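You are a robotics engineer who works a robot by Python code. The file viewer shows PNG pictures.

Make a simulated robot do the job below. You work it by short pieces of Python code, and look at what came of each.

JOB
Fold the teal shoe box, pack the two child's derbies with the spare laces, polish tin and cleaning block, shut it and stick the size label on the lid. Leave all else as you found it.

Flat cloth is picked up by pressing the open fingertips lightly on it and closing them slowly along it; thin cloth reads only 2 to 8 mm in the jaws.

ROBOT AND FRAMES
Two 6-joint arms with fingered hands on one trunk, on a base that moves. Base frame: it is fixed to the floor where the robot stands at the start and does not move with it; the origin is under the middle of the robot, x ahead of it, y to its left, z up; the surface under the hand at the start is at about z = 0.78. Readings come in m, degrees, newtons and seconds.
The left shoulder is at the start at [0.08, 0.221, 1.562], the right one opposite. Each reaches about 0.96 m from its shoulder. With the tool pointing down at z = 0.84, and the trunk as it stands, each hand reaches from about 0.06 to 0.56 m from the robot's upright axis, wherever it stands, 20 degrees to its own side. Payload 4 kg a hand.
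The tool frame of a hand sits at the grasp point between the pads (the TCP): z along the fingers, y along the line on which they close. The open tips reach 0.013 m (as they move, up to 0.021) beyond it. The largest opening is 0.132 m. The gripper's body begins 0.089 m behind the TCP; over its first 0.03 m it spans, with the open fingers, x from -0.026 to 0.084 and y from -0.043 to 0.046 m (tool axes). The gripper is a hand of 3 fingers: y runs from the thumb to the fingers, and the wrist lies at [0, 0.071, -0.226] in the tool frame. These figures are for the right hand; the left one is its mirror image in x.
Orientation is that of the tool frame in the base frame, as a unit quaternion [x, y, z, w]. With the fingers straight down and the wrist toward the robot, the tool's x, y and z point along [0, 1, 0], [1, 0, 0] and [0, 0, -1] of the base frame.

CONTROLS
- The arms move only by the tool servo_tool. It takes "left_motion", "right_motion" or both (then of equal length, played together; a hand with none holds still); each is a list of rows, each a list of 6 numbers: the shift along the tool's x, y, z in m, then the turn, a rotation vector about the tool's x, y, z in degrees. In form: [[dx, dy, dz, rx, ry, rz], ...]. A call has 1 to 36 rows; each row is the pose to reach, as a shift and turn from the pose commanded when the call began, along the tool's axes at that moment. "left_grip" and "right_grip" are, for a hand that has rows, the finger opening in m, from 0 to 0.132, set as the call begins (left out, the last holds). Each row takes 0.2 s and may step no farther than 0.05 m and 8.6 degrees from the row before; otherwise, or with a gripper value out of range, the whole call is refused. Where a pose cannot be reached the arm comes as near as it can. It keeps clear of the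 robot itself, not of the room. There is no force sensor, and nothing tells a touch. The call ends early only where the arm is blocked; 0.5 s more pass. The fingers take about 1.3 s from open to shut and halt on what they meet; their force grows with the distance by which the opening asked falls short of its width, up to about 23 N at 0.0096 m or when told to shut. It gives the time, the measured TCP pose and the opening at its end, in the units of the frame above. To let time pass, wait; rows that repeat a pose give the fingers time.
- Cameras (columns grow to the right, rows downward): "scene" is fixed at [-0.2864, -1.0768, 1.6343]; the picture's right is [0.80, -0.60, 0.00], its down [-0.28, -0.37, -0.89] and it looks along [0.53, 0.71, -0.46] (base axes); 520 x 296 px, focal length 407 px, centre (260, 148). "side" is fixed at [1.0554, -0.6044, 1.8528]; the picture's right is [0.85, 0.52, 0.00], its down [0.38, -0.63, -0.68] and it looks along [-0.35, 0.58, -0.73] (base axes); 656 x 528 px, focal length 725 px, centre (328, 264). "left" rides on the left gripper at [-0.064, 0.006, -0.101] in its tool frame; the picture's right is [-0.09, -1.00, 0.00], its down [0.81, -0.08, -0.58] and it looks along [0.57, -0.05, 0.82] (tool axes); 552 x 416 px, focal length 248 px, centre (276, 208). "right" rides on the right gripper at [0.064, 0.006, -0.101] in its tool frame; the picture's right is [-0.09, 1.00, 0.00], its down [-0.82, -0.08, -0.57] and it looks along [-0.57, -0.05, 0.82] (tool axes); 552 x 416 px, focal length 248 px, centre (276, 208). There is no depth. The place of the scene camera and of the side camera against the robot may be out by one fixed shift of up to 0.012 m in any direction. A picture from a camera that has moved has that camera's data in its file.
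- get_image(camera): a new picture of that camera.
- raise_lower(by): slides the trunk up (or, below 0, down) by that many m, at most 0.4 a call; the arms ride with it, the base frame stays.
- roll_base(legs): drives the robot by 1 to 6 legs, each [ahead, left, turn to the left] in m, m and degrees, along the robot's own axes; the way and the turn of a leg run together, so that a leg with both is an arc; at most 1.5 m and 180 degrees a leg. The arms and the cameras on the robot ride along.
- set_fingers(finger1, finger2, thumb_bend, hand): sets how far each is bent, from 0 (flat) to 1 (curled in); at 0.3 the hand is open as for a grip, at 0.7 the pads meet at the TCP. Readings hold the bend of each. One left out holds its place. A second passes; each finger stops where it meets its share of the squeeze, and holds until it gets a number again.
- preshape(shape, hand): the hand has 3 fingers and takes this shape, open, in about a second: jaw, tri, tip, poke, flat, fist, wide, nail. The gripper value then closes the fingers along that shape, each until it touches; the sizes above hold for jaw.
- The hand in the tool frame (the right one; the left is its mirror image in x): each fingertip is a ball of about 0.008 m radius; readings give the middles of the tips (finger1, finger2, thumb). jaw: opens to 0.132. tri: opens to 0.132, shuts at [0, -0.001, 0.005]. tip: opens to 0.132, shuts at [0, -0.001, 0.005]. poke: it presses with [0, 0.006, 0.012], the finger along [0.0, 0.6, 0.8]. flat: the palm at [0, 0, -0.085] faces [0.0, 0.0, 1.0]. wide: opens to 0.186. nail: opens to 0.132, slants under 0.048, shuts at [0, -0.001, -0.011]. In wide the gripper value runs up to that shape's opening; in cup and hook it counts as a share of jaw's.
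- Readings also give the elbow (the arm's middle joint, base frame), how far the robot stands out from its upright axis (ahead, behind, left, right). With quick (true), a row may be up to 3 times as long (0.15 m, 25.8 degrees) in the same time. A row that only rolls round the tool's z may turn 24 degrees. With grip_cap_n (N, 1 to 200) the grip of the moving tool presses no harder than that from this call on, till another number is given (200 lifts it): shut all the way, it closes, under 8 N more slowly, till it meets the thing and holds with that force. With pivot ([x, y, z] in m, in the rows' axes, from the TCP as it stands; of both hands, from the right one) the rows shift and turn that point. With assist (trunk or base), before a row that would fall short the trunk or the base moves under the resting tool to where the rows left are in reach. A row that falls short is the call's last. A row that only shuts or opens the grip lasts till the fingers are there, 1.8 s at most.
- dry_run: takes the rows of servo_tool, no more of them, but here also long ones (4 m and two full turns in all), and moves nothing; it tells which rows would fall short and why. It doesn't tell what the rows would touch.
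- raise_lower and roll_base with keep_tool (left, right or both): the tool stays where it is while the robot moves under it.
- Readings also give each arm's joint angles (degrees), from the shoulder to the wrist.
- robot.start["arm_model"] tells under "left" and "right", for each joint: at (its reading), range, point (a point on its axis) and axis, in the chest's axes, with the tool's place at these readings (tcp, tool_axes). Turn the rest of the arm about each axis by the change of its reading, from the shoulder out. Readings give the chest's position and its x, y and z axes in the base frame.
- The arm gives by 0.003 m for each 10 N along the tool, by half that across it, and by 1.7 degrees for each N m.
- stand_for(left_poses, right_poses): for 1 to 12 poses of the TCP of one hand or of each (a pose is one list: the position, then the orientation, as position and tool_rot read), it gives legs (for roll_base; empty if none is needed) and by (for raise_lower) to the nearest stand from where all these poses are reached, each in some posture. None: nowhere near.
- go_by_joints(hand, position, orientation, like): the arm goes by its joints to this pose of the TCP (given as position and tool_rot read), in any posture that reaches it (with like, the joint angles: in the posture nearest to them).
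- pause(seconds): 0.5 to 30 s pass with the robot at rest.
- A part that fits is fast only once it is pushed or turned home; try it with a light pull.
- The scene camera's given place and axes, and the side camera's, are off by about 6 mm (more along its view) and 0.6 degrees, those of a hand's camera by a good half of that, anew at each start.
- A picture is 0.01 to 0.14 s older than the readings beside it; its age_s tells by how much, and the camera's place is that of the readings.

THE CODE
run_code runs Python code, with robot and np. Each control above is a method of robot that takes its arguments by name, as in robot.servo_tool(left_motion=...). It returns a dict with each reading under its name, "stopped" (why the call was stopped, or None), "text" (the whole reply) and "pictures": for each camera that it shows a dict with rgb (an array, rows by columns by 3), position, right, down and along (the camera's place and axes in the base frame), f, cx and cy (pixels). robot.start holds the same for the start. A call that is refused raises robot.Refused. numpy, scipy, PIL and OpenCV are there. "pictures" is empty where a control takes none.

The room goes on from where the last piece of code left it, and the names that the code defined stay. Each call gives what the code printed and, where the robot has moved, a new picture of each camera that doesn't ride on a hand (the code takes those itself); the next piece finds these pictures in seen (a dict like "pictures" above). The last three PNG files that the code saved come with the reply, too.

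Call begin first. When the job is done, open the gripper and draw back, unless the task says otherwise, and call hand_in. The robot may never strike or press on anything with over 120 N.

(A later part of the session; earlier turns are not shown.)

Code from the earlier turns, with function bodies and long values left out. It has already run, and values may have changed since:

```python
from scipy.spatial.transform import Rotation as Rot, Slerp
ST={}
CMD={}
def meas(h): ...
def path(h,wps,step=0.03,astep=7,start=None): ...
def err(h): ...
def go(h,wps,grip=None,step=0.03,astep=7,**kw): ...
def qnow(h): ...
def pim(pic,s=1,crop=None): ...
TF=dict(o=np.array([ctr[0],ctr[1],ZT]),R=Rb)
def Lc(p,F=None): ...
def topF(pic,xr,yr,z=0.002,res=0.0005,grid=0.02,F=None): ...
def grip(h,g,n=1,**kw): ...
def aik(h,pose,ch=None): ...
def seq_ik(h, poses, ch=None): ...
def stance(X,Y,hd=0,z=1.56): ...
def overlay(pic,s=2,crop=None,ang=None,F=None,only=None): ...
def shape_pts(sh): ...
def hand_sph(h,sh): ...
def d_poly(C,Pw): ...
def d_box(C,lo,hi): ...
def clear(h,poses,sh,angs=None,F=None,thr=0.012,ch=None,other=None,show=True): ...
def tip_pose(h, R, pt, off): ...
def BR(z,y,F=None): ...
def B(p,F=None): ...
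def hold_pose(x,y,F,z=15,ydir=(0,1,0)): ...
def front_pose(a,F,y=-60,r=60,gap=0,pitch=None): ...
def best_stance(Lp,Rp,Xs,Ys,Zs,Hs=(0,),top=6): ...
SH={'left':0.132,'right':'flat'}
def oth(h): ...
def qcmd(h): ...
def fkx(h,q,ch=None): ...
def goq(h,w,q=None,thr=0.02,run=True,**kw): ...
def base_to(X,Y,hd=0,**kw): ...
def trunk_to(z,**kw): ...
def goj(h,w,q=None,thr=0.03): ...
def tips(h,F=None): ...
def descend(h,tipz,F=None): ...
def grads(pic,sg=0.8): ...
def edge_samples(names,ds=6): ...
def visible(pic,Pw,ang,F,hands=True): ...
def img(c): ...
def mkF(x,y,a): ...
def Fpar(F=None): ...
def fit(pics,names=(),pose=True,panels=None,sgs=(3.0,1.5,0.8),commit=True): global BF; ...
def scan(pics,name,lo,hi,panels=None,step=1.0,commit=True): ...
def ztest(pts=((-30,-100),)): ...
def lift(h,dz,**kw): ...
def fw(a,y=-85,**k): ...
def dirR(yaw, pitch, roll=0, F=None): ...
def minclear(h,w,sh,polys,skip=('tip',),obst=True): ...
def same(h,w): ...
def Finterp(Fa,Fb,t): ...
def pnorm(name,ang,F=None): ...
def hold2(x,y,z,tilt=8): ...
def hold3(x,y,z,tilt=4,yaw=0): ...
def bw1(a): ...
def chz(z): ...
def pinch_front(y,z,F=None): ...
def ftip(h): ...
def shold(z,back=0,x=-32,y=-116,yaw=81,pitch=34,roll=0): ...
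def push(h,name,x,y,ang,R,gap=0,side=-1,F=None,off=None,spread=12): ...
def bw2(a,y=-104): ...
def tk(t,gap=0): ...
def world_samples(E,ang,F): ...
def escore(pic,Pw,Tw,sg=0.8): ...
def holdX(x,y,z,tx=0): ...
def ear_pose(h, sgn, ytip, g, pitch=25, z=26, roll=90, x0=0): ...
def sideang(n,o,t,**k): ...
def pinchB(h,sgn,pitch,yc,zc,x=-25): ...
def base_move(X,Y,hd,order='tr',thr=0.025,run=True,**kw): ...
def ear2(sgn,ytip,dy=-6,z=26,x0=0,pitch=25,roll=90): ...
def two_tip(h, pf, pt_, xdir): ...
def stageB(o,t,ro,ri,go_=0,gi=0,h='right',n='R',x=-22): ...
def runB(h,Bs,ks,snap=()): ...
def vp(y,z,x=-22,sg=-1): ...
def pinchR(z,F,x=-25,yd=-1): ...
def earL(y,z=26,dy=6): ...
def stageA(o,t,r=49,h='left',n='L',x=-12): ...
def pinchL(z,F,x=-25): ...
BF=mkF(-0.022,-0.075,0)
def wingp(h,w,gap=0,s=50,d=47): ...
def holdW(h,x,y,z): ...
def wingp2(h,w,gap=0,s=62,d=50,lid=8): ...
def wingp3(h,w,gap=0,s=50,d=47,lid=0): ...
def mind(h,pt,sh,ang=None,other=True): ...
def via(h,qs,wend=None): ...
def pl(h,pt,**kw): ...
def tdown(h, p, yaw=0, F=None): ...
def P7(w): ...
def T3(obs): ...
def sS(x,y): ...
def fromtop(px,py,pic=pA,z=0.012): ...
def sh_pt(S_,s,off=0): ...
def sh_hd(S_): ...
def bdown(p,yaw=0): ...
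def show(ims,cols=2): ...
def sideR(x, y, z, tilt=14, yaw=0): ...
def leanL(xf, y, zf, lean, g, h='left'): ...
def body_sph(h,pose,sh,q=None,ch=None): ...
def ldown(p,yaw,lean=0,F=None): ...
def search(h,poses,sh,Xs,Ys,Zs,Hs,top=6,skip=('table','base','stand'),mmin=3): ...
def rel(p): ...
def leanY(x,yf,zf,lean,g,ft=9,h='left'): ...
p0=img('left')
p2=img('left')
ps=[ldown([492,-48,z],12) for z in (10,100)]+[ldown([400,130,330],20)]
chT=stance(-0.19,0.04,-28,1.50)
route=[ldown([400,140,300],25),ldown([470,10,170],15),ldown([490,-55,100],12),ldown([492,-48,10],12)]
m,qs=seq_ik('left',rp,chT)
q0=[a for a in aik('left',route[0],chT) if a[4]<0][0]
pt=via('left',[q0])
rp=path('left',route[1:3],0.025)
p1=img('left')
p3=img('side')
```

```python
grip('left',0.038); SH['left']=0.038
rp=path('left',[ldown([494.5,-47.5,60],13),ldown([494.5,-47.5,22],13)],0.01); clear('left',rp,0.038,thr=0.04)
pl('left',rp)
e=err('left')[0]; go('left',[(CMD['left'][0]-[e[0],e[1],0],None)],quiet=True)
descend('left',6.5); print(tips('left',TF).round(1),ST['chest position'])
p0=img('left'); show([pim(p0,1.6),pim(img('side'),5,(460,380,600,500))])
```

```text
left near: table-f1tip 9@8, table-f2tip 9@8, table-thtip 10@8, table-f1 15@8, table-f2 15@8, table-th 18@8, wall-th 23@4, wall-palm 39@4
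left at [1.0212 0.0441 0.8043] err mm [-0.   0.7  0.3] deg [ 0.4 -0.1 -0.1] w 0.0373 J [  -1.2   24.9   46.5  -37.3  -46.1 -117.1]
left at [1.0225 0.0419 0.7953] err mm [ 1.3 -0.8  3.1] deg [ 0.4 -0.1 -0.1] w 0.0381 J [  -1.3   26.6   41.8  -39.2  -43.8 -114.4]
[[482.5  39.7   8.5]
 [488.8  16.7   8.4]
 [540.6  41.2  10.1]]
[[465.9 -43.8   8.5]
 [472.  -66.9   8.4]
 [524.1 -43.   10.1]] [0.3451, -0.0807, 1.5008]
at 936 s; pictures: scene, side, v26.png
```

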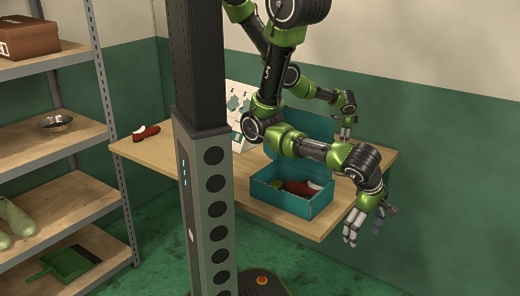

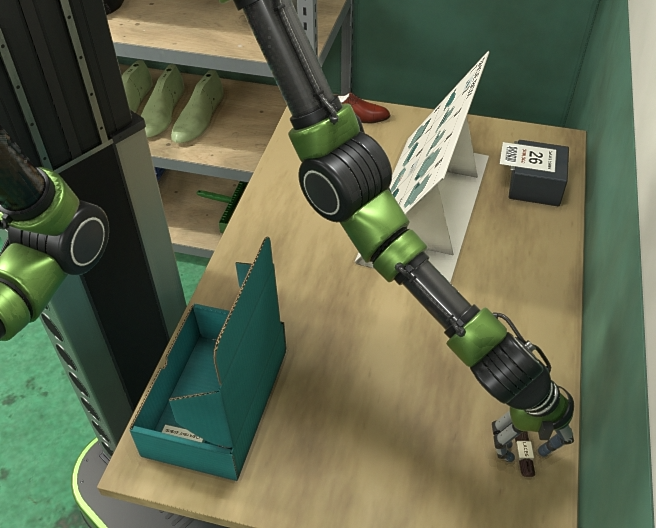

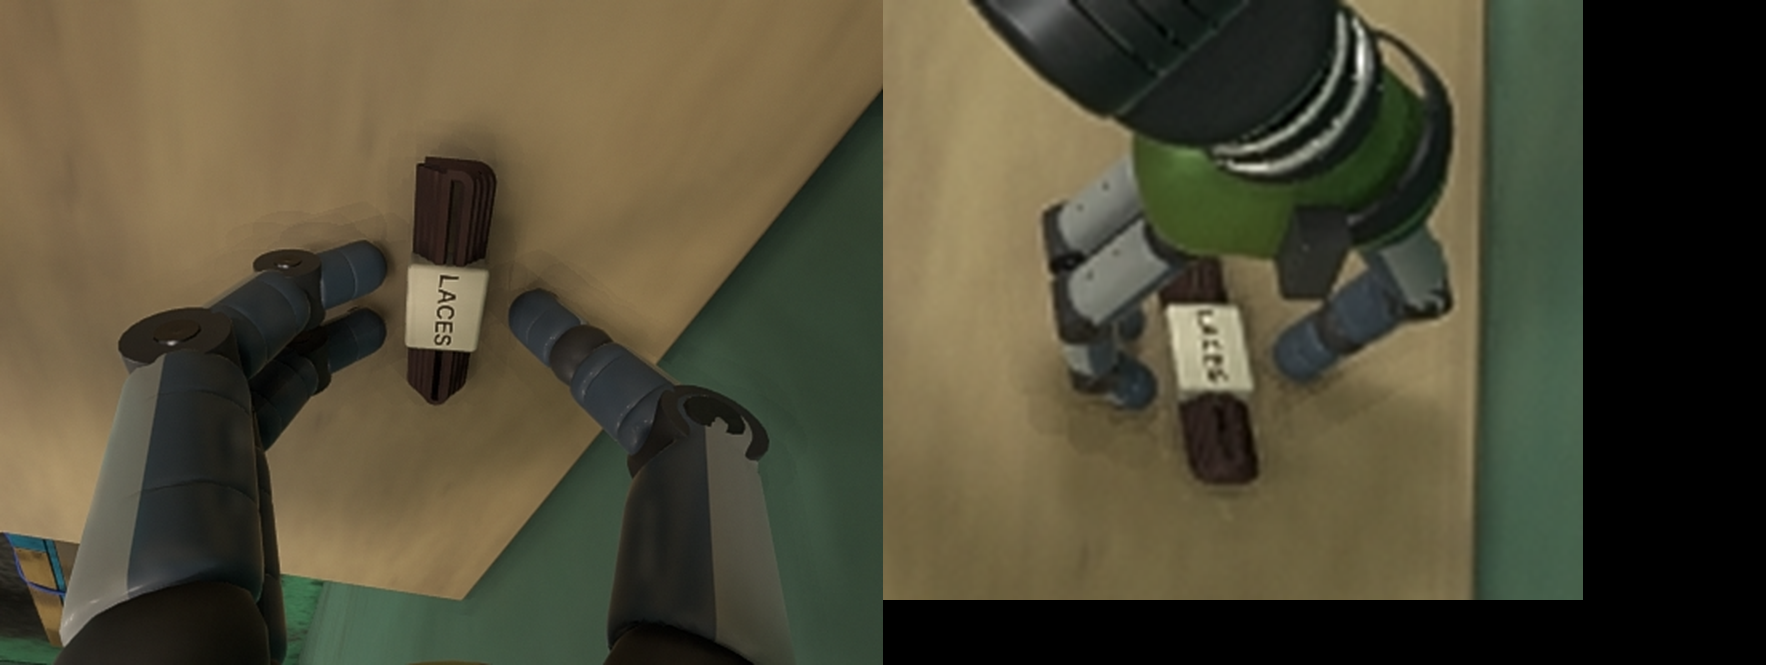

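```python
lift('left',0.0015)
grip('left',0.0,n=3,grip_cap_n=9); print(ST['left_width'],tips('left',TF).round(1)); gL=Lc(meas('left')[0])*1000; print(gL)
p0=img('left')
SH['left']=0.021
go('left',[(CMD['left'][0]+[0,0,0.02],None)],step=0.005)
p1=img('left')
show([pim(p0,1.3),pim(p1,1.3)])
```

```text
left at [1.0227 0.042  0.7953] err mm [ 1.5 -0.7  1.6] deg [ 0.3  0.1 -0.1] w 0.038 J [  -1.3   26.7   41.6  -39.1  -43.8 -114.4]
0.0203 [[474.5 -41.4   8.2]
 [481.2 -64.7   8.3]
 [514.  -45.5   8.9]]
[495.5963 -49.3105  13.2   ]
left at [1.0219 0.0409 0.8151] err mm [ 0.7 -1.8  1.4] deg [ 0.3  0.1 -0.1] w 0.0203 J [  -1.3   24.3   49.3  -36.2  -47.9 -118.7]
at 939 s; pictures: scene, side, v27.png
```

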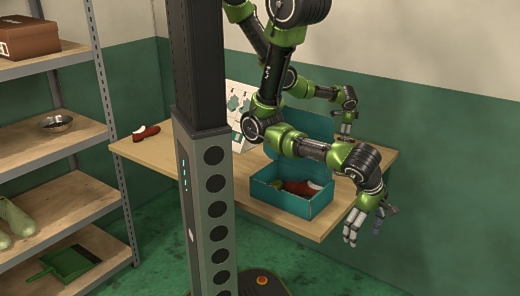

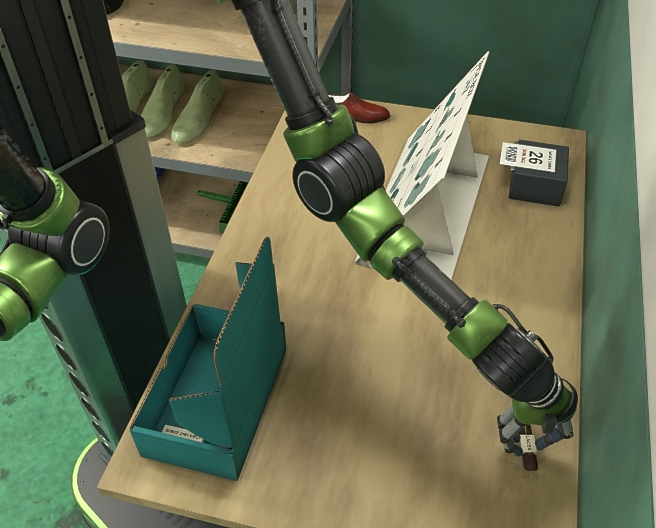

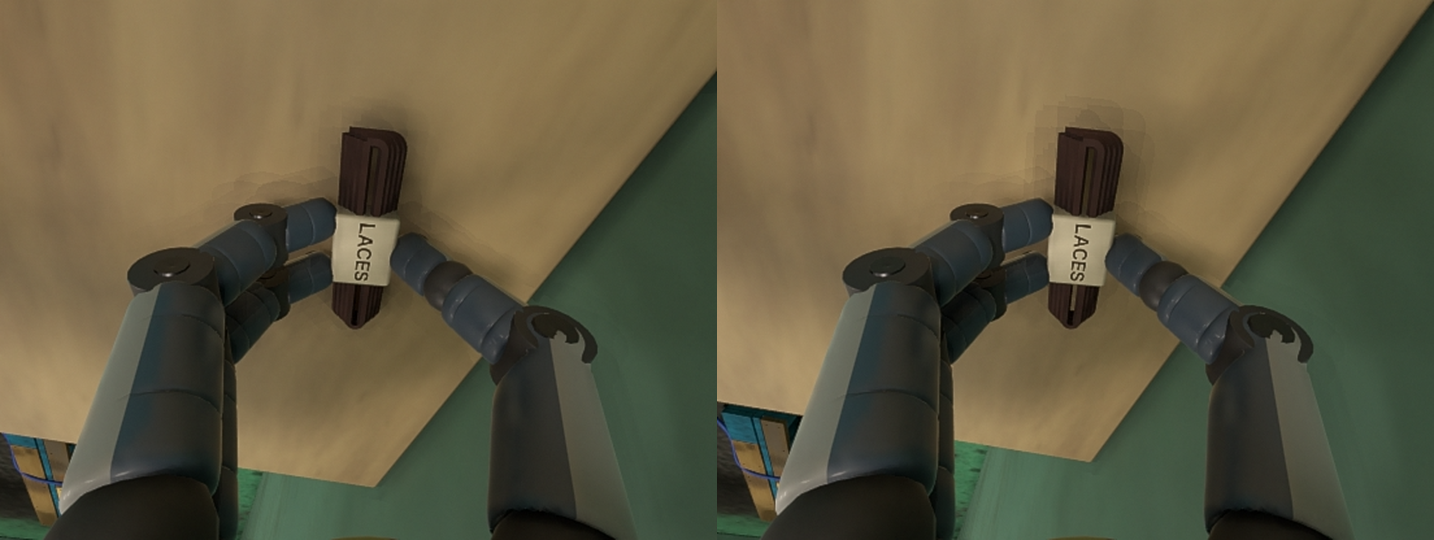

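```python
rp=path('left',route[2::-1],0.025); print(mind('left',rp[6:],0.021)); pl('left',rp)
assert base_move(-0.51,0.04,0,'tr')
trunk_to(1.56)
print(Lc(meas('left')[0]),ST['left_width'])
ps=[ldown([-110,200,260],40),bdown([-90,60,190],8),bdown([-16,58,130],0),bdown([-14,58,22],0)]
rp=path('left',ps,0.02); m,qs=seq_ik('left',rp); print(m,qs[-1] if qs is not None else None); clear('left',rp,0.021,thr=0.02)
o=best_stance(ps[1:],None,(-0.51,-0.46),(0.04,0.1,0.16),(1.56,),top=4)
```

```text
(np.float64(0.04281445912331146), ('tuck', 'arm'))
left at [0.8763 0.1944 1.0815] err mm [ 0.4 -0.6 -0.5] deg [ 0.   0.  -0.1] w 0.0203 J [  16.1    4.   124.   -23.   -93.9 -151.2]
base [-0.5007  0.0422  0.7187] [0.0426, -0.162, 16.5]
trunk 1.5572 None
[-0.0335  0.4137  0.3586] 0.0209
9.716925101946686 [ -40.2049   14.1868   51.7309  -39.5262  -40.4437 -114.8999]
left near: wL-cam 4@31, base-f1tip 7@35, base-f2tip 7@35, base-thtip 9@35, table-f1tip 9@35, table-f2tip 9@35, front-f1 10@34, front-f2 10@34, table-thtip 11@35, base-f1 13@35, base-f2 13@35, table-f1 15@35, table-f2 15@35, base-th 16@35, table-th 18@35
[33.9  33.9  99.   -0.46  0.04  1.56  0.  ]
[33.7  33.7  99.   -0.46  0.1   1.56  0.  ]
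[30.7  30.7  99.   -0.51  0.04  1.56  0.  ]
[18.   18.   99.   -0.51  0.1   1.56  0.  ]
at 947 s; pictures: scene, side
```

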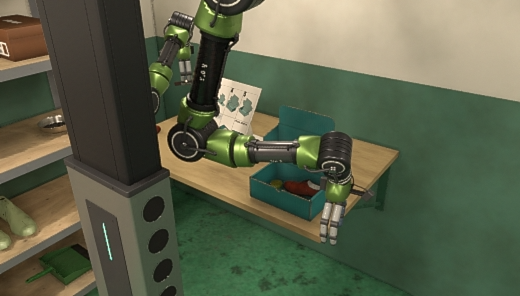

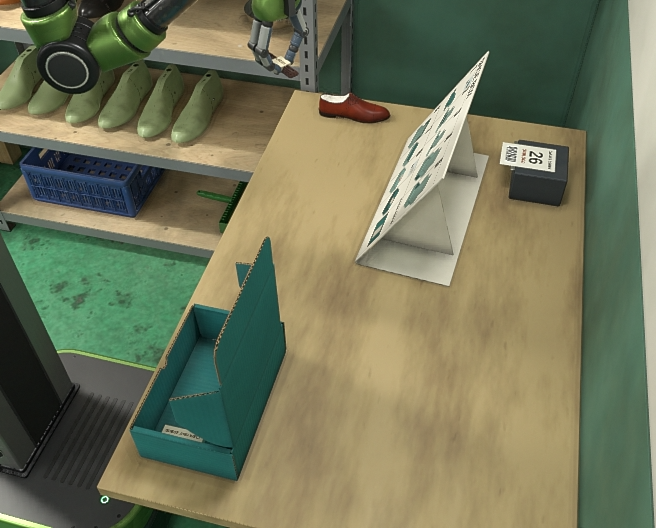

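```python
ps=[ldown([-110,200,260],45),bdown([-90,60,190],8),bdown([-22,56,130],0),bdown([-19,58,45],0),bdown([-16,60,22],0)]
rp=path('left',ps,0.02); clear('left',rp,0.021,thr=0.015); pl('left',rp)
go('left',[bdown([-16,60,14.5])],step=0.003); print(tips('left').round(1))
grip('left',0.033,n=2); SH['left']=0.033
go('left',[bdown([-16,60,30]),bdown([-19,56,60]),bdown([-25,45,125])],step=0.012)
grip('left',0.075,n=2); SH['left']=0.075
p2=img('left'); p3=img('side')
show([overlay(p2,1.4),topF(p2,(-0.1,0.1),(-0.14,0.14),z=0.012,res=0.0004,F=BF)])
```

```text
left near: front-f1 5@34, front-f2 5@34, base-f1tip 7@36, base-f2tip 7@36, base-thtip 9@36, table-f1tip 9@36, table-f2tip 9@36, wL-cam 9@35, table-thtip 11@36, base-f1 13@36, base-f2 13@36, table-f1 15@36, table-f2 15@36
left at [ 0.511  -0.0825  0.8063] err mm [ 2.1 -0.1  2.3] deg [-0.1  0.1 -0.3] w 0.0209 J [ -40.5   13.2   53.6  -39.   -41.2 -115.7]
left at [ 0.5099 -0.0826  0.7987] err mm [ 1.  -0.2  2.2] deg [-0.1  0.1 -0.3] w 0.0209 J [ -40.5   14.1   51.   -40.3  -39.9 -114. ]
[[-33.8  72.   11.7]
 [-31.7  47.3  11.1]
 [  3.4  59.8  13.1]]
left at [ 0.5049 -0.0993  0.9087] err mm [0.4 0.1 1.7] deg [-0.1  0.1 -0.3] w 0.0336 J [ -42.9    7.4   79.6  -30.4  -59.2 -128.2]
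at 963 s; pictures: scene, side, v28.png
```

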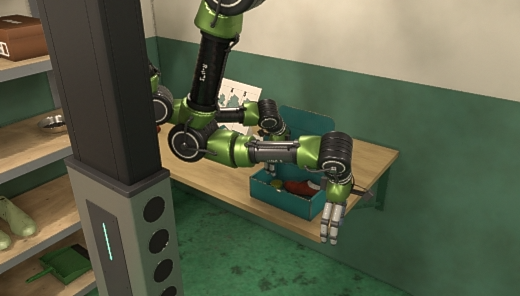

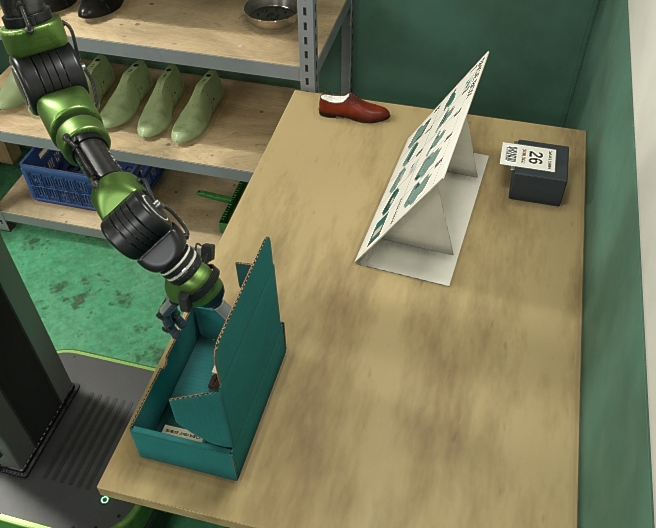

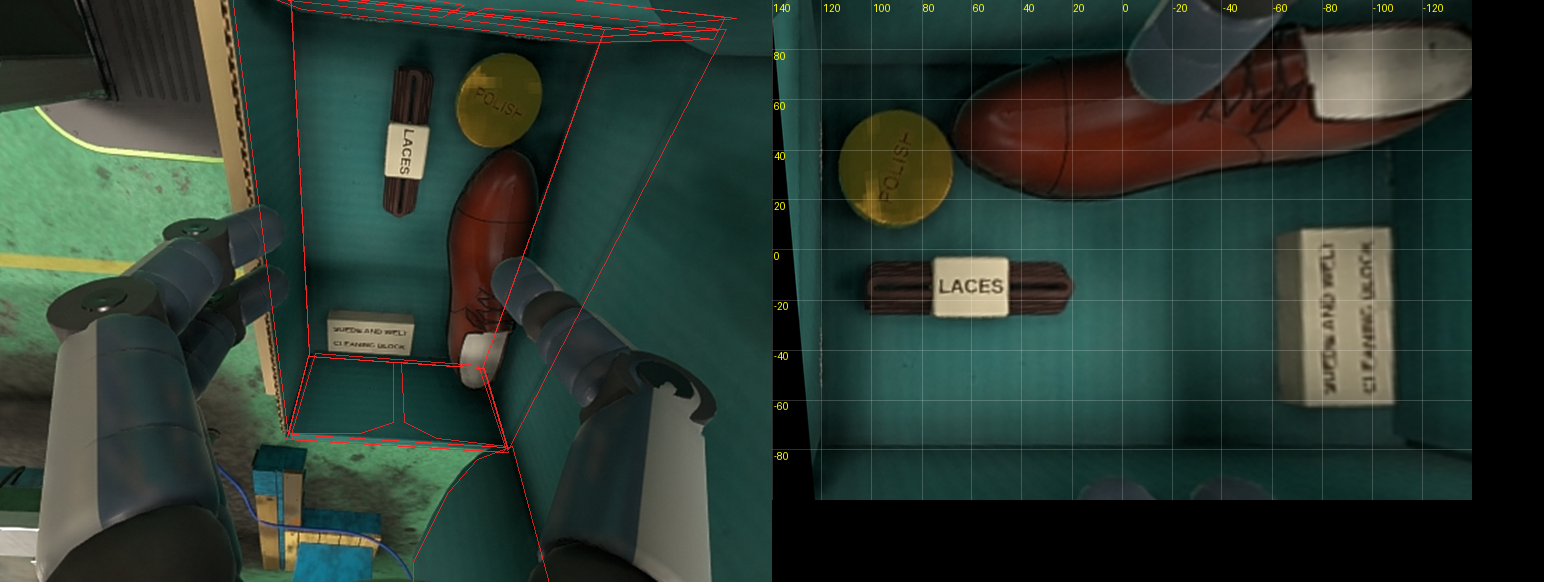

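```python
go('left',[bdown([-90,70,190],10),ldown([-90,330,220],60)],step=0.03)
grip('right',0.065); SH['right']=0.065
def thR(x,y,z,yaw=0,tilt=0,g=0.065):
    t=np.radians(tilt); R=BR([np.sin(t),0,-np.cos(t)],[0,-1,0])
    R=Rot.from_euler('z',yaw,degrees=True)*R
    return tip_pose('right',R,B([x,y,z]),np.array([0,-(g/2+0.009),0.004]))
ps=[thR(-70,50,170,-10,5),thR(-10,58,110,-18,8),thR(10,60,40,-18,8),thR(10,60,12,-18,8),thR(-35,60,12,0,3)]
rp=path('right',ps[1:],0.01,start=ps[0]); print(seq_ik('right',rp)[0]); clear('right',rp,0.065,thr=0.015)
qa=same('right',ps[0]); pt=via('right',[[20,-25,125,35,-95,100],qa],ps[0]); print(qa,mind('right',pt,0.065))
```

```text
left at [0.3529 0.2336 1.0037] err mm [1.1 0.6 1.7] deg [ 0.1 -0.  -0.3] w 0.074 J [   2.2  -12.8  116.7  -33.6  -81.6 -123.5]
30.883898348999082
right near: base-f2tip -1@19, table-f2tip 1@19, base-f1tip 1@23, base-thtip 1@21, table-f1tip 3@23, table-thtip 3@21, base-f2 6@19, table-f2 8@19, base-f1 8@23, lid-cam 9@16, table-f1 10@23, base-th 10@21, table-th 12@21
[ -9.7402 -11.7112 107.7985  36.3675 -78.7013 106.2539] (np.float64(0.0728425472572432), ('tuck', 'cam'))
at 968 s; pictures: scene, side
```

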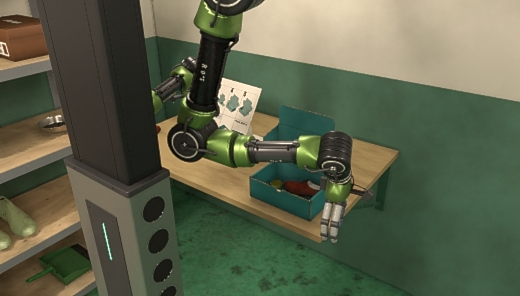

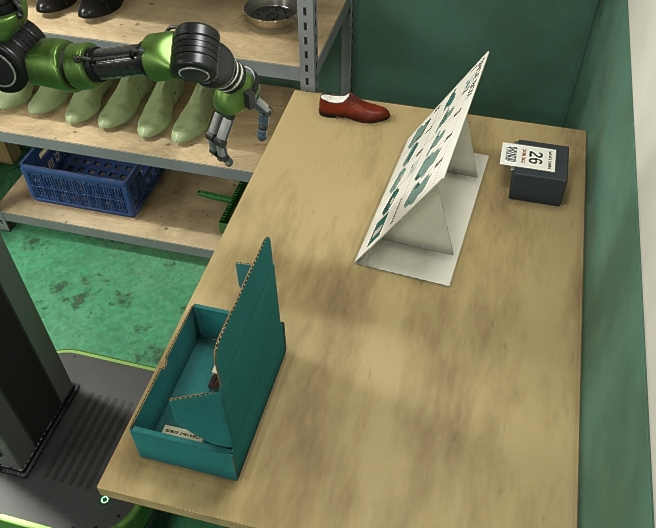

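```python
def thR(x,y,z,yaw=0,tilt=0,g=0.065,up=5):
    t=np.radians(tilt); R=BR([np.sin(t),0,-np.cos(t)],[0,-1,0])
    R=Rot.from_euler('z',yaw,degrees=True)*Rot.from_rotvec(BF['R'].apply([-1,0,0])*np.radians(up))*R
    return tip_pose('right',R,B([x,y,z]),np.array([0,-(g/2+0.009),0.004]))
pl('right',pt,chk=False)
pl('right',path('right',[thR(-10,58,110,-18,9),thR(9,60,45,-18,9),thR(10,60,26,-18,9)],0.012)); print(tips('right').round(1))
p1=img('right'); show([pim(p1,1.5),topF(p1,(-0.1,0.1),(-0.14,0.14),z=0.012,res=0.0004,F=BF)])
```

```text
STOP/SHORT: None | ["right hand out of reach, approached as far as the arm can: row 3 (row 3: the arm would meet the robot's body; short by 0.01 m and 2.0 degrees)", "right joints allow a turn about the tool's z of: [0.0, -30.0]"]
right (array([-0.0796, -0.3111,  0.027 ]), array([ -6.4799,   6.209 , -50.3876]))
Traceback (most recent call last):
  File "code181", line 5, in <module>
    pl('right',pt,chk=False)
    ~~^^^^^^^^^^^^^^^^^^^^^^
  File "code121", line 6, in pl
    def pl(h,pt,**kw): return play(**{'L' if h=='left' else 'R':pt},**kw)
                              ~~~~^^^^^^^^^^^^^^^^^^^^^^^^^^^^^^^^^^^^^^^
  File "code5", line 65, in play
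    raise RuntimeError('move ended early')
RuntimeError: move ended early
at 969 s; pictures: scene, side
```

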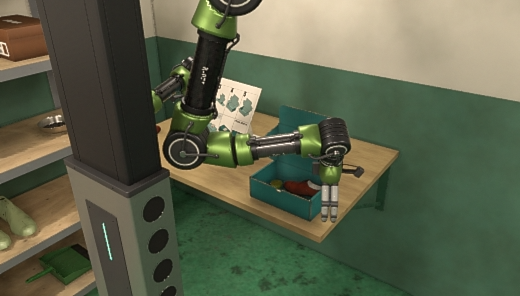

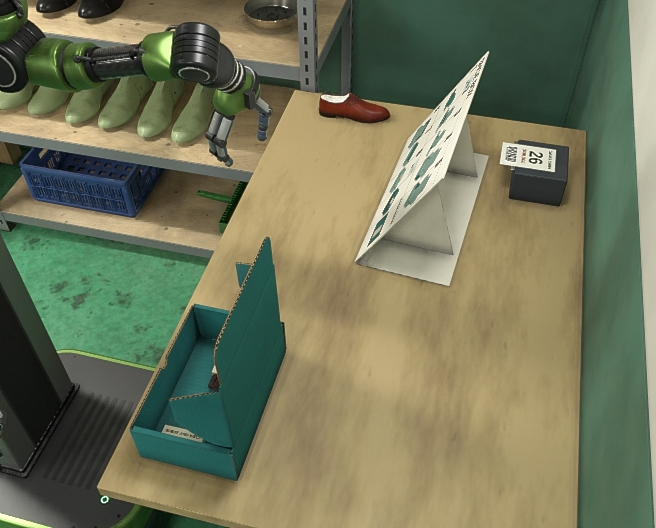

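```python
print(qnow('right'))
pt=via('right',[[62,-13,120,32,-92,100],[20,-13,118,35,-92,100],qa],ps[0]); print(mind('right',pt,0.065))
pl('right',pt,chk=False)
pl('right',path('right',[thR(-10,58,110,-18,9),thR(9,60,45,-18,9),thR(10,60,26,-18,9)],0.012)); print(tips('right').round(1))
p1=img('right'); show([pim(p1,1.5),topF(p1,(-0.1,0.1),(-0.14,0.14),z=0.012,res=0.0004,F=BF)])
```

```text
[ 53.6 -25.6 124.   31.9 -92.4  99.3]
(np.float64(0.05863297929823152), ('wR', 'thtip'))
right at [ 0.465  -0.1489  0.955 ] err mm [ 0.9 -0.4 -1. ] deg [-0.  -0.2 -0.2] w 0.0646 J [ -9.3 -12.3 108.1  36.5 -78.4 105.7]
right at [ 0.5335 -0.1179  0.8152] err mm [ 1.5 -1.8 -0.4] deg [ 0.1 -0.1  0.2] w 0.0646 J [-14.1   2.1  70.2  33.1 -50.6 101.9]
[[ -2.3 -23.6  33.2]
 [-25.1 -16.   29.3]
 [ 10.7  58.   25.5]]
at 977 s; pictures: scene, side, v29.png
```

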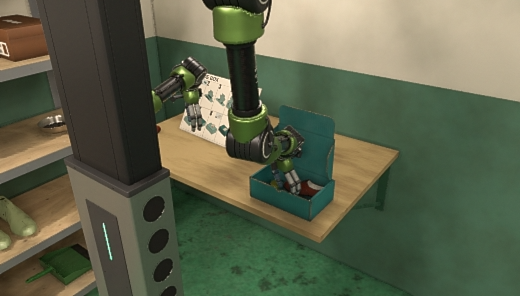

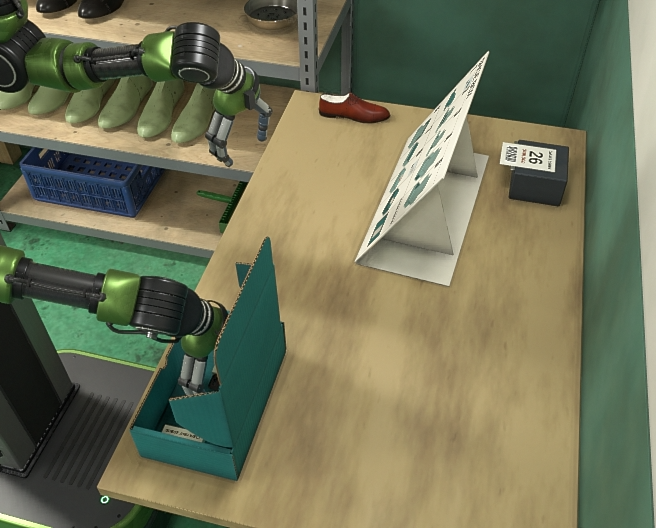

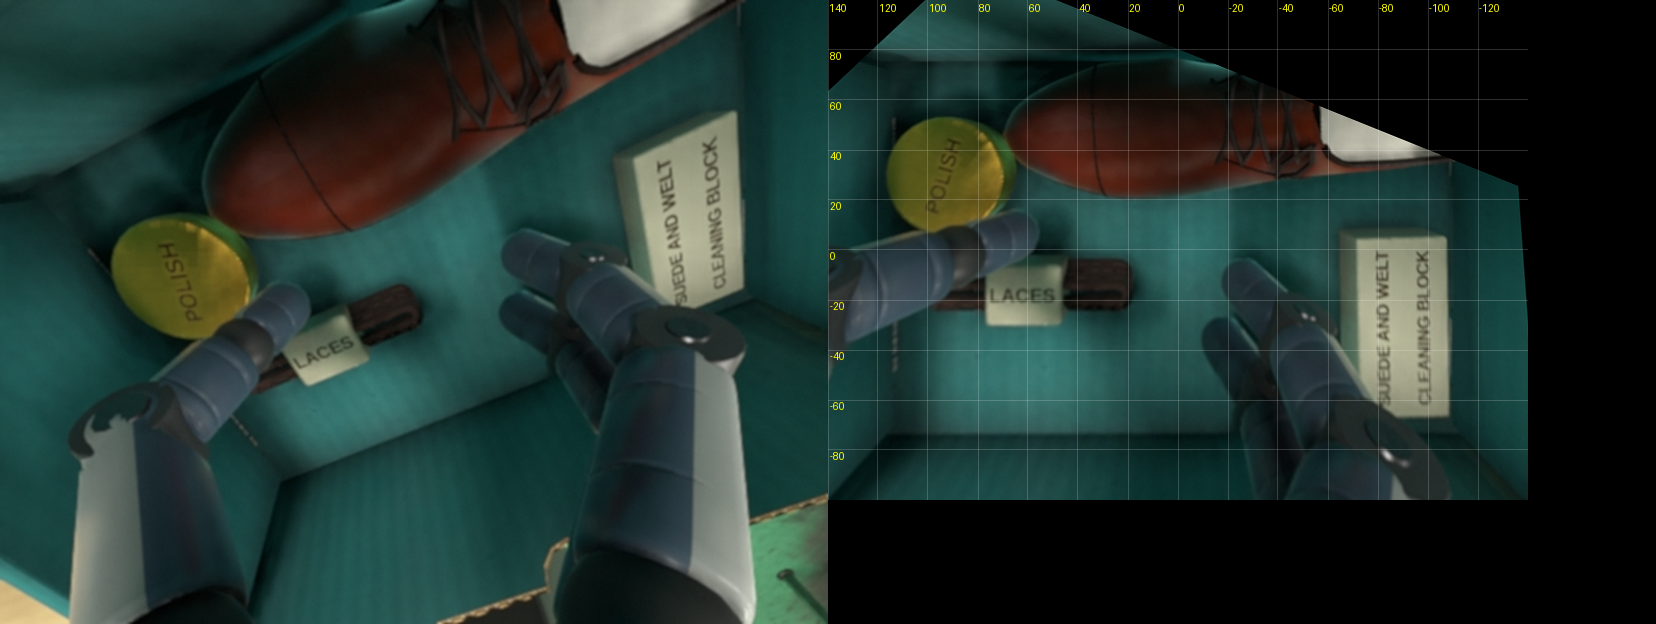

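```python
pl('right',path('right',[thR(9,61.5,11.5,-18,9),thR(-15,61.5,11.5,-8,6)],0.004)); print(tips('right').round(1))
p1=img('right'); show([pim(p1,1.5),topF(p1,(-0.1,0.1),(-0.14,0.14),z=0.016,res=0.0004,F=BF)])
```

```text
right at [ 0.517  -0.1225  0.8025] err mm [ 2.  -1.2  1.4] deg [ 0.4 -0.2 -0.2] w 0.0654 J [-12.3   2.8  67.1  37.7 -57.   90.7]
[[-12.5 -22.8  19.6]
 [-36.5 -18.9  16.9]
 [-13.1  59.2  12.2]]
at 979 s; pictures: scene, side, v30.png
```

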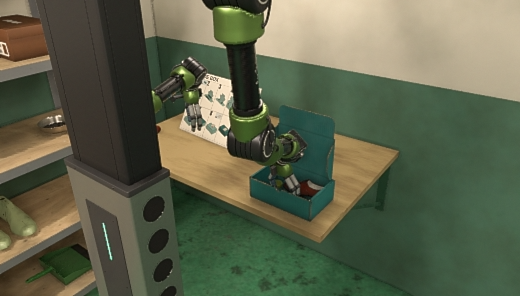

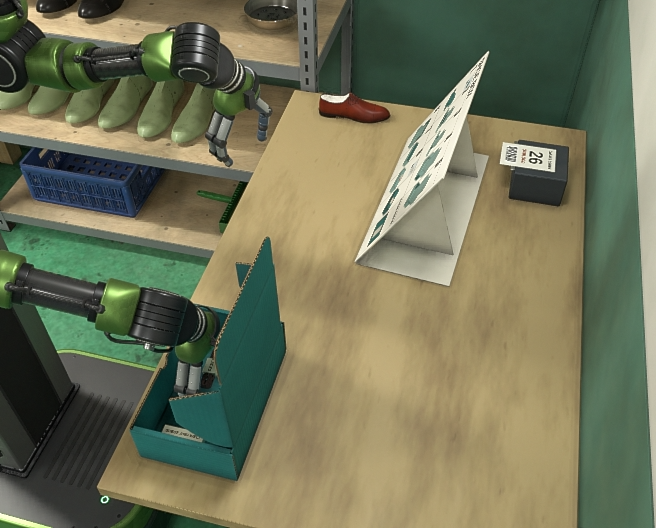

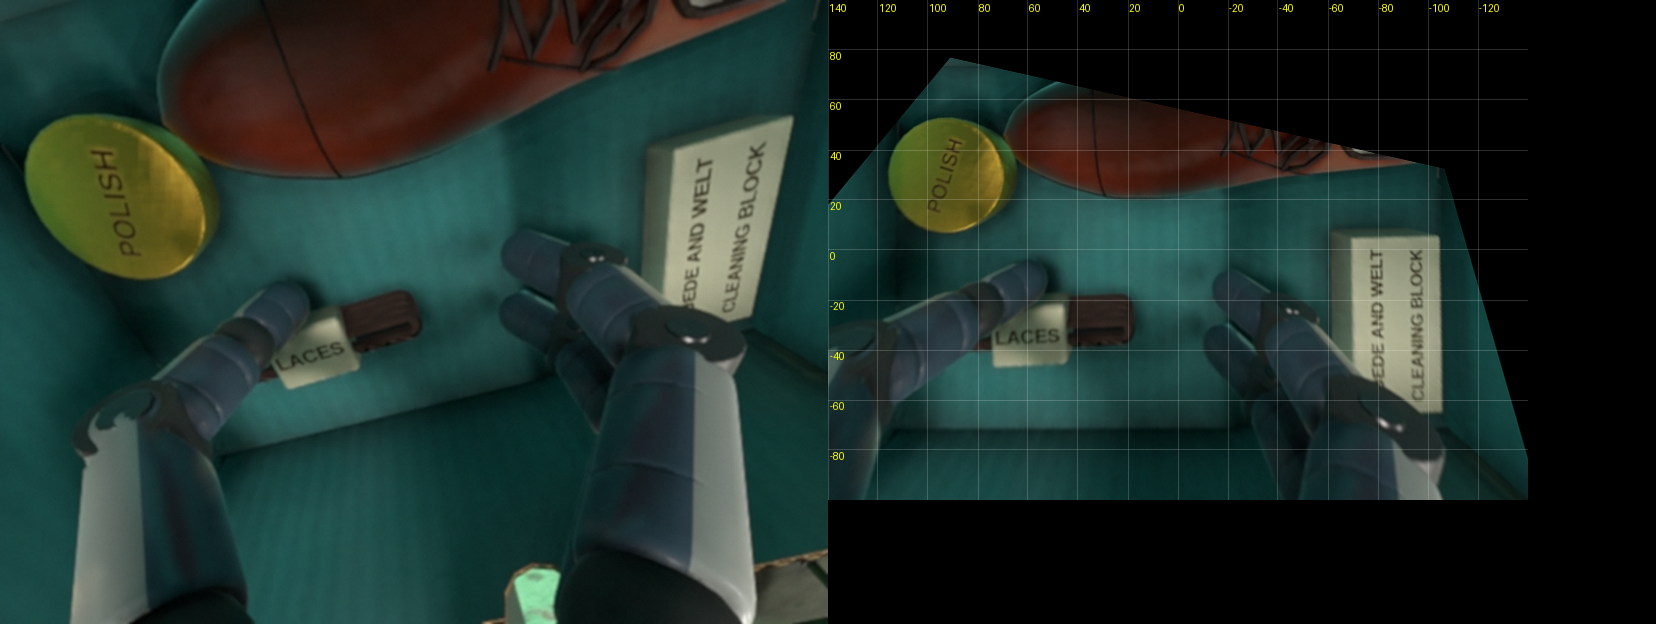

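```python
pl('right',path('right',[thR(-35,61,11.5,0,2)],0.004)); print(tips('right').round(1))
pl('right',path('right',[thR(-26,61,16,0,3),thR(-26,58,100,0,5),thR(-35,55,140,0,5)],0.012))
p1=img('right'); p3=img('side'); fit([p3],('lid',),sgs=(1.5,0.8))
show([overlay(p1,1.5),topF(p1,(-0.1,0.1),(-0.14,0.14),z=0.015,res=0.0004,F=BF)])
```

```text
right at [ 0.5048 -0.1255  0.8007] err mm [ 3.   0.7 -0.4] deg [ 0.2 -0.3 -0.3] w 0.0654 J [-11.5   4.   65.8  38.  -65.1  85.8]
[[-19.7 -20.9  17.1]
 [-44.  -20.3  16.1]
 [-31.3  61.7  11.4]]
right at [ 0.5053 -0.1315  0.9289] err mm [ 2.   0.5 -0.7] deg [ 0.   0.  -0.3] w 0.0654 J [-11.2  -3.4  96.1  33.6 -81.8  97.8]
pose [-16.8272 -77.7833  -0.7012] {'lid': np.float64(2.0)}
at 983 s; pictures: scene, side, v31.png
```

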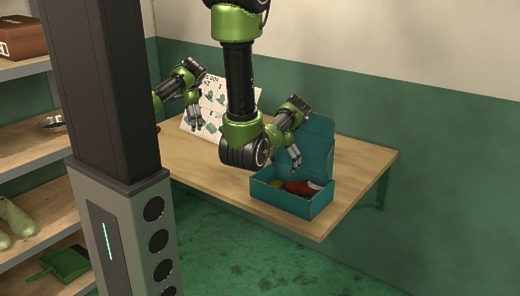

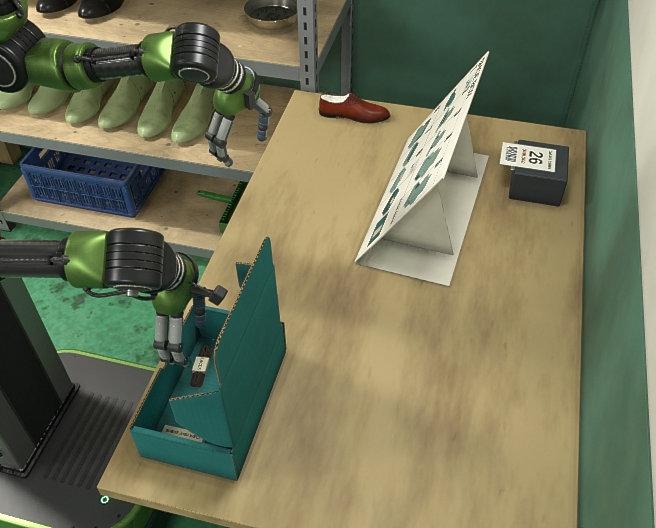

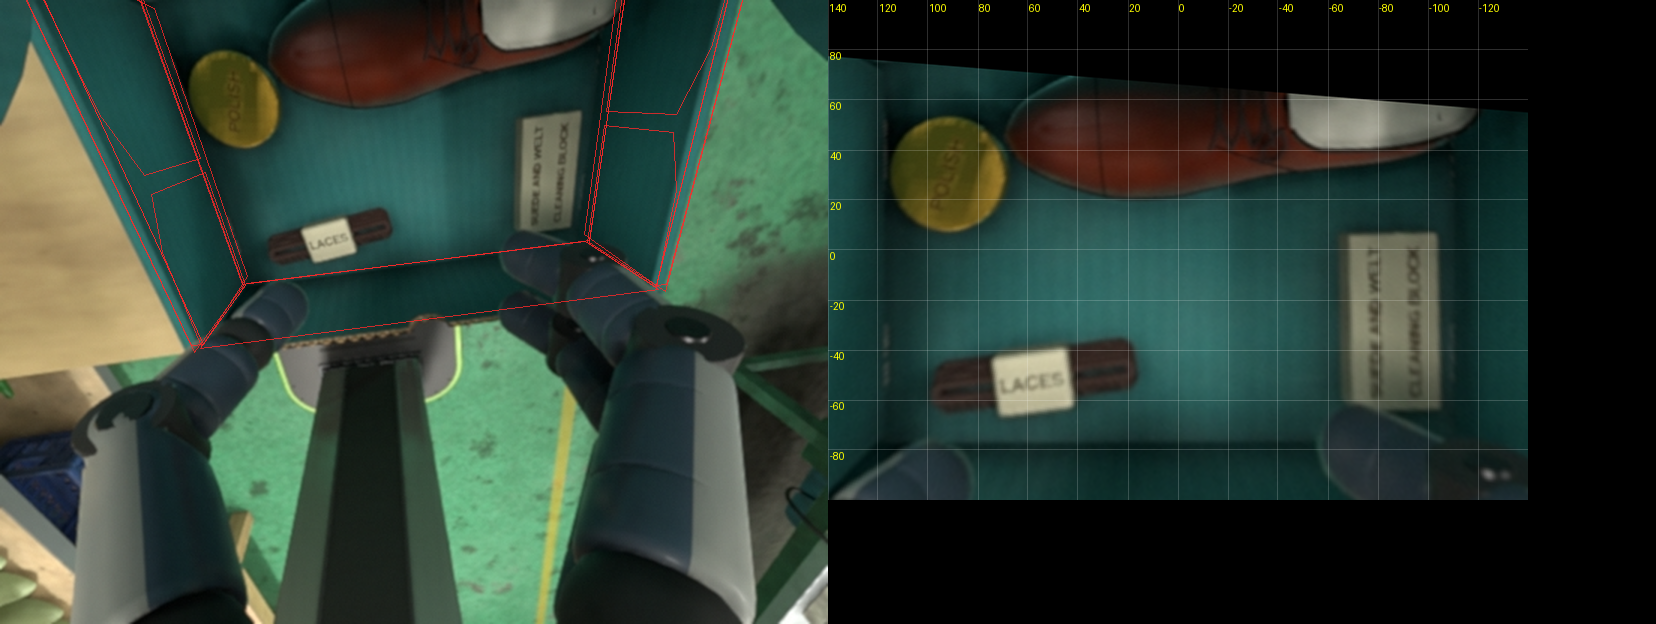

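```python
pl('right',path('right',[thR(-22,32,100,0,3,up=7),thR(-22,32,30,0,2,up=7)],0.015),quiet=True)
pl('right',path('right',[thR(-22,32,11.5,0,2,up=7),thR(-39,32,11.5,0,2,up=7)],0.004)); print(tips('right').round(1))
pl('right',path('right',[thR(-28,32,16,0,3,up=7),thR(-26,45,100,0,5),thR(-35,55,140,0,5)],0.012))
p1=img('right')
show([overlay(p1,1.5),topF(p1,(-0.1,0.1),(-0.14,0.14),z=0.015,res=0.0004,F=BF)])
```

```text
right at [ 0.5079 -0.155   0.803 ] err mm [ 1.8 -0.2  0.5] deg [ 0.2 -0.3 -0.1] w 0.0647 J [ -8.6   2.4  68.2  35.4 -67.3  84.7]
[[-25.  -50.2  20.9]
 [-49.3 -49.7  19.9]
 [-37.   31.3  11.9]]
right at [ 0.5055 -0.133   0.9281] err mm [ 2.1 -1.1 -1.5] deg [-0.   0.1 -0.4] w 0.0653 J [-10.9  -3.3  95.9  33.8 -82.   97.7]
at 991 s; pictures: scene, side, v32.png
```

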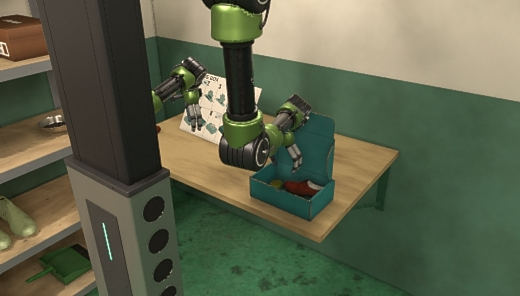

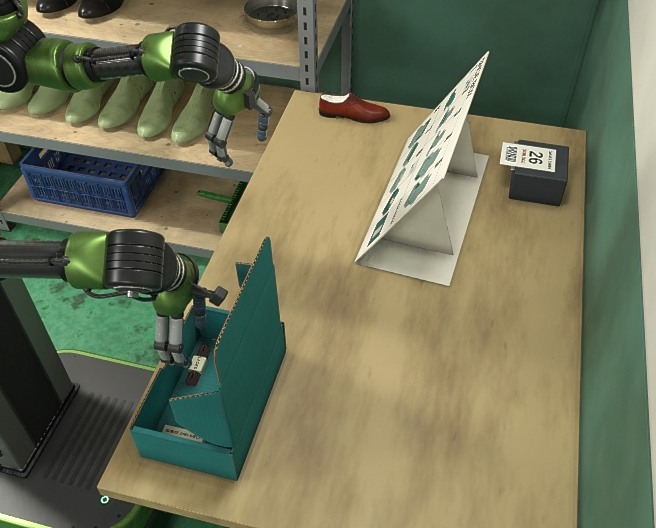

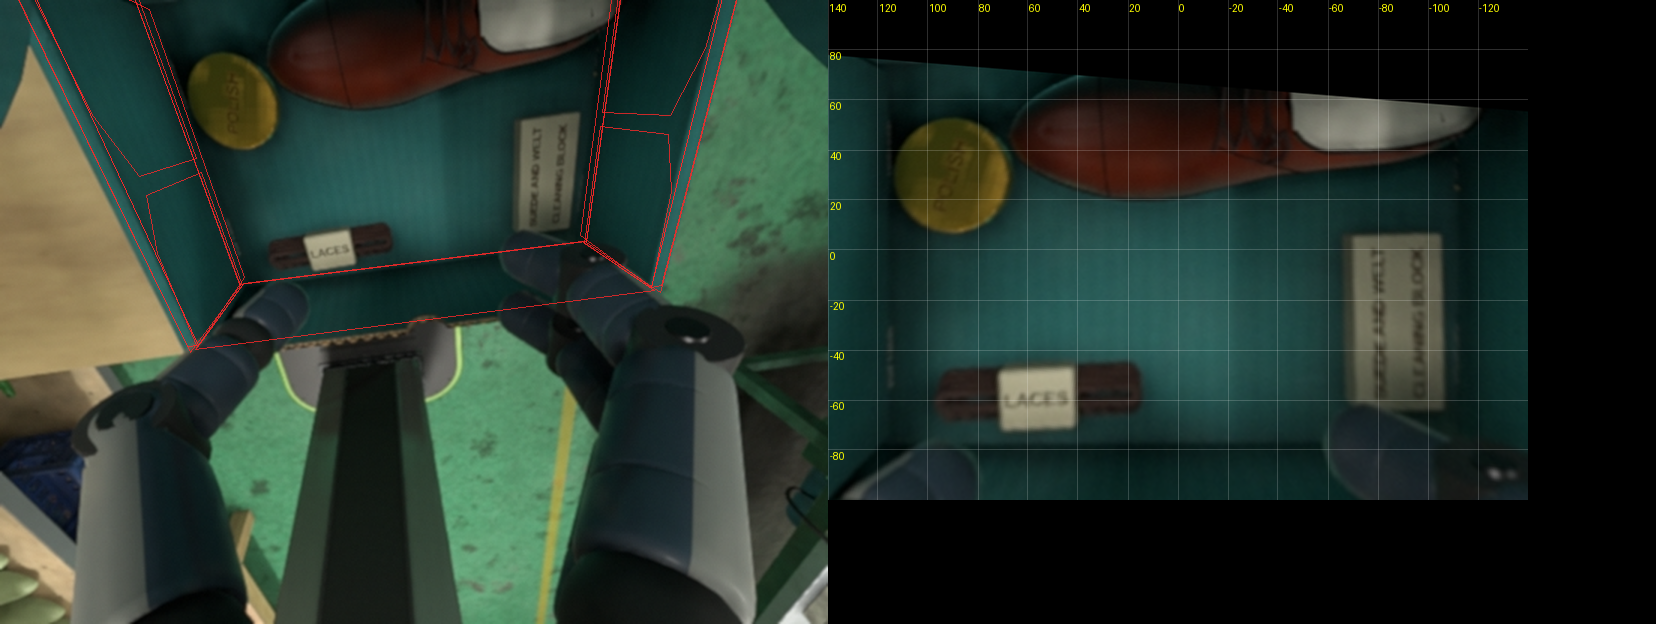

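```python
go('right',[(B([-80,0,190]),BR([0,0,-1],[0,-1,0])),(B([-135,-70,240]),BR([0,0,-1],[0,-1,0]))],step=0.025)
SB=dict(heel=np.array([-61,768.5]),toe=np.array([112.5,785.4]))
g=sh_pt(SB,76); yw=sh_hd(SB)+90
ps=[ldown([g[0],g[1],z],yw) for z in (30,170)]
o=search('left',ps,0.075,(-0.5,-0.45,-0.4),(0.24,0.3,0.36),(1.53,1.56,1.585),(0,),top=4)
clear('left',ps,0.075,thr=0.1,ch=stance(*o[0][4:6],0,o[0][6]))
```

```text
right at [ 0.4321 -0.2419  1.0223] err mm [ 0.7 -1.4  0.3] deg [ 0.2 -0.1 -0.1] w 0.0653 J [   7.6  -15.8  122.3   42.1 -107.1   95.3]
94.0 31.4 94 ('shoes', 'wrist') -0.5 0.3 1.53 0 [23.0, 23.0, 45.0, -44.0, -63.0, -88.0]
94.0 36.1 94 ('shoes', 'wrist') -0.45 0.24 1.53 0 [32.0, 19.0, 51.0, -43.0, -58.0, -97.0]
94.0 34.9 94 ('shoes', 'wrist') -0.45 0.3 1.56 0 [25.0, 16.0, 50.0, -45.0, -59.0, -88.0]
94.0 32.9 94 ('shoes', 'wrist') -0.45 0.36 1.585 0 [18.0, 15.0, 47.0, -46.0, -61.0, -79.0]
left near: shoes-thtip -6@0, shoes-th -5@0, shoes-f2tip -0@0, shoes-f1tip 2@0, shoes-f2 4@0, shoes-f1 7@0, table-f1tip 17@0, table-f2tip 17@0, table-thtip 18@0, table-f1 24@0, table-f2 24@0, table-th 27@0, rack-th 47@0, shoes-palm 50@0, shoes-cam 53@0, rack-thtip 60@0, rack-palm 71@0, stand-f2tip 92@0, stand-f2 92@0, shoes-wrist 94@0, rack-wrist 99@0
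at 993 s; pictures: scene, side
```

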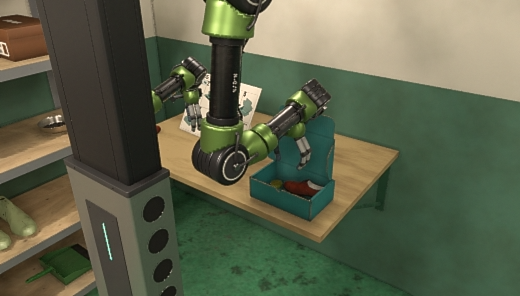

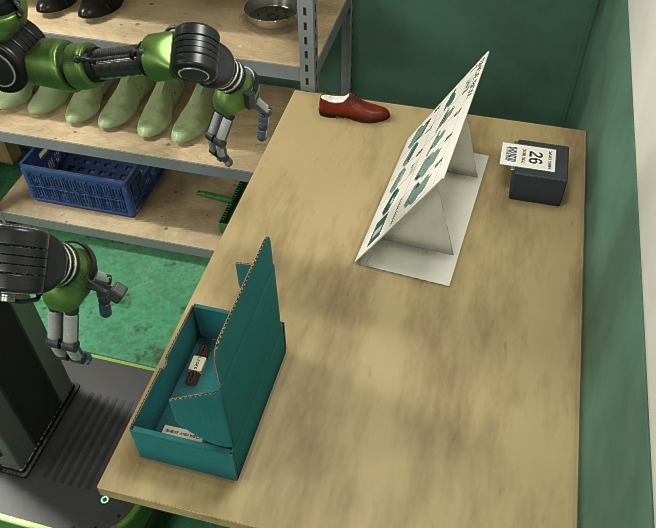

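```python
assert base_move(-0.46,0.30,0)
g=sh_pt(SB,105); rp=path('left',[ldown([g[0],g[1],170],yw)],0.03); print(mind('left',rp,0.075)); pl('left',rp); robot.pause(seconds=0.5)
pB2=img('left'); FB=mkF(*(SB['heel']/1000),sh_hd(SB)); print(Lc(pB2['position'],FB))
show([pim(pB2,1.6),topF(pB2,(-0.02,0.2),(-0.07,0.07),z=0.012,res=0.00027,grid=0.01,F=FB)])
```

```text
base [-0.459   0.2991  0.7756] [0.0082, 0.0888, 16.3]
(np.float64(0.055130528840439265), ('rack', 'th'))
left at [0.3487 0.7004 0.9542] err mm [ 0.8 -0.8  2.2] deg [-0.1  0.1 -0. ] w 0.074 J [  24.6   13.4   79.5  -38.   -80.6 -106.1]
[ 0.042  -0.0101  0.2734]
at 999 s; pictures: scene, side, v33.png
```

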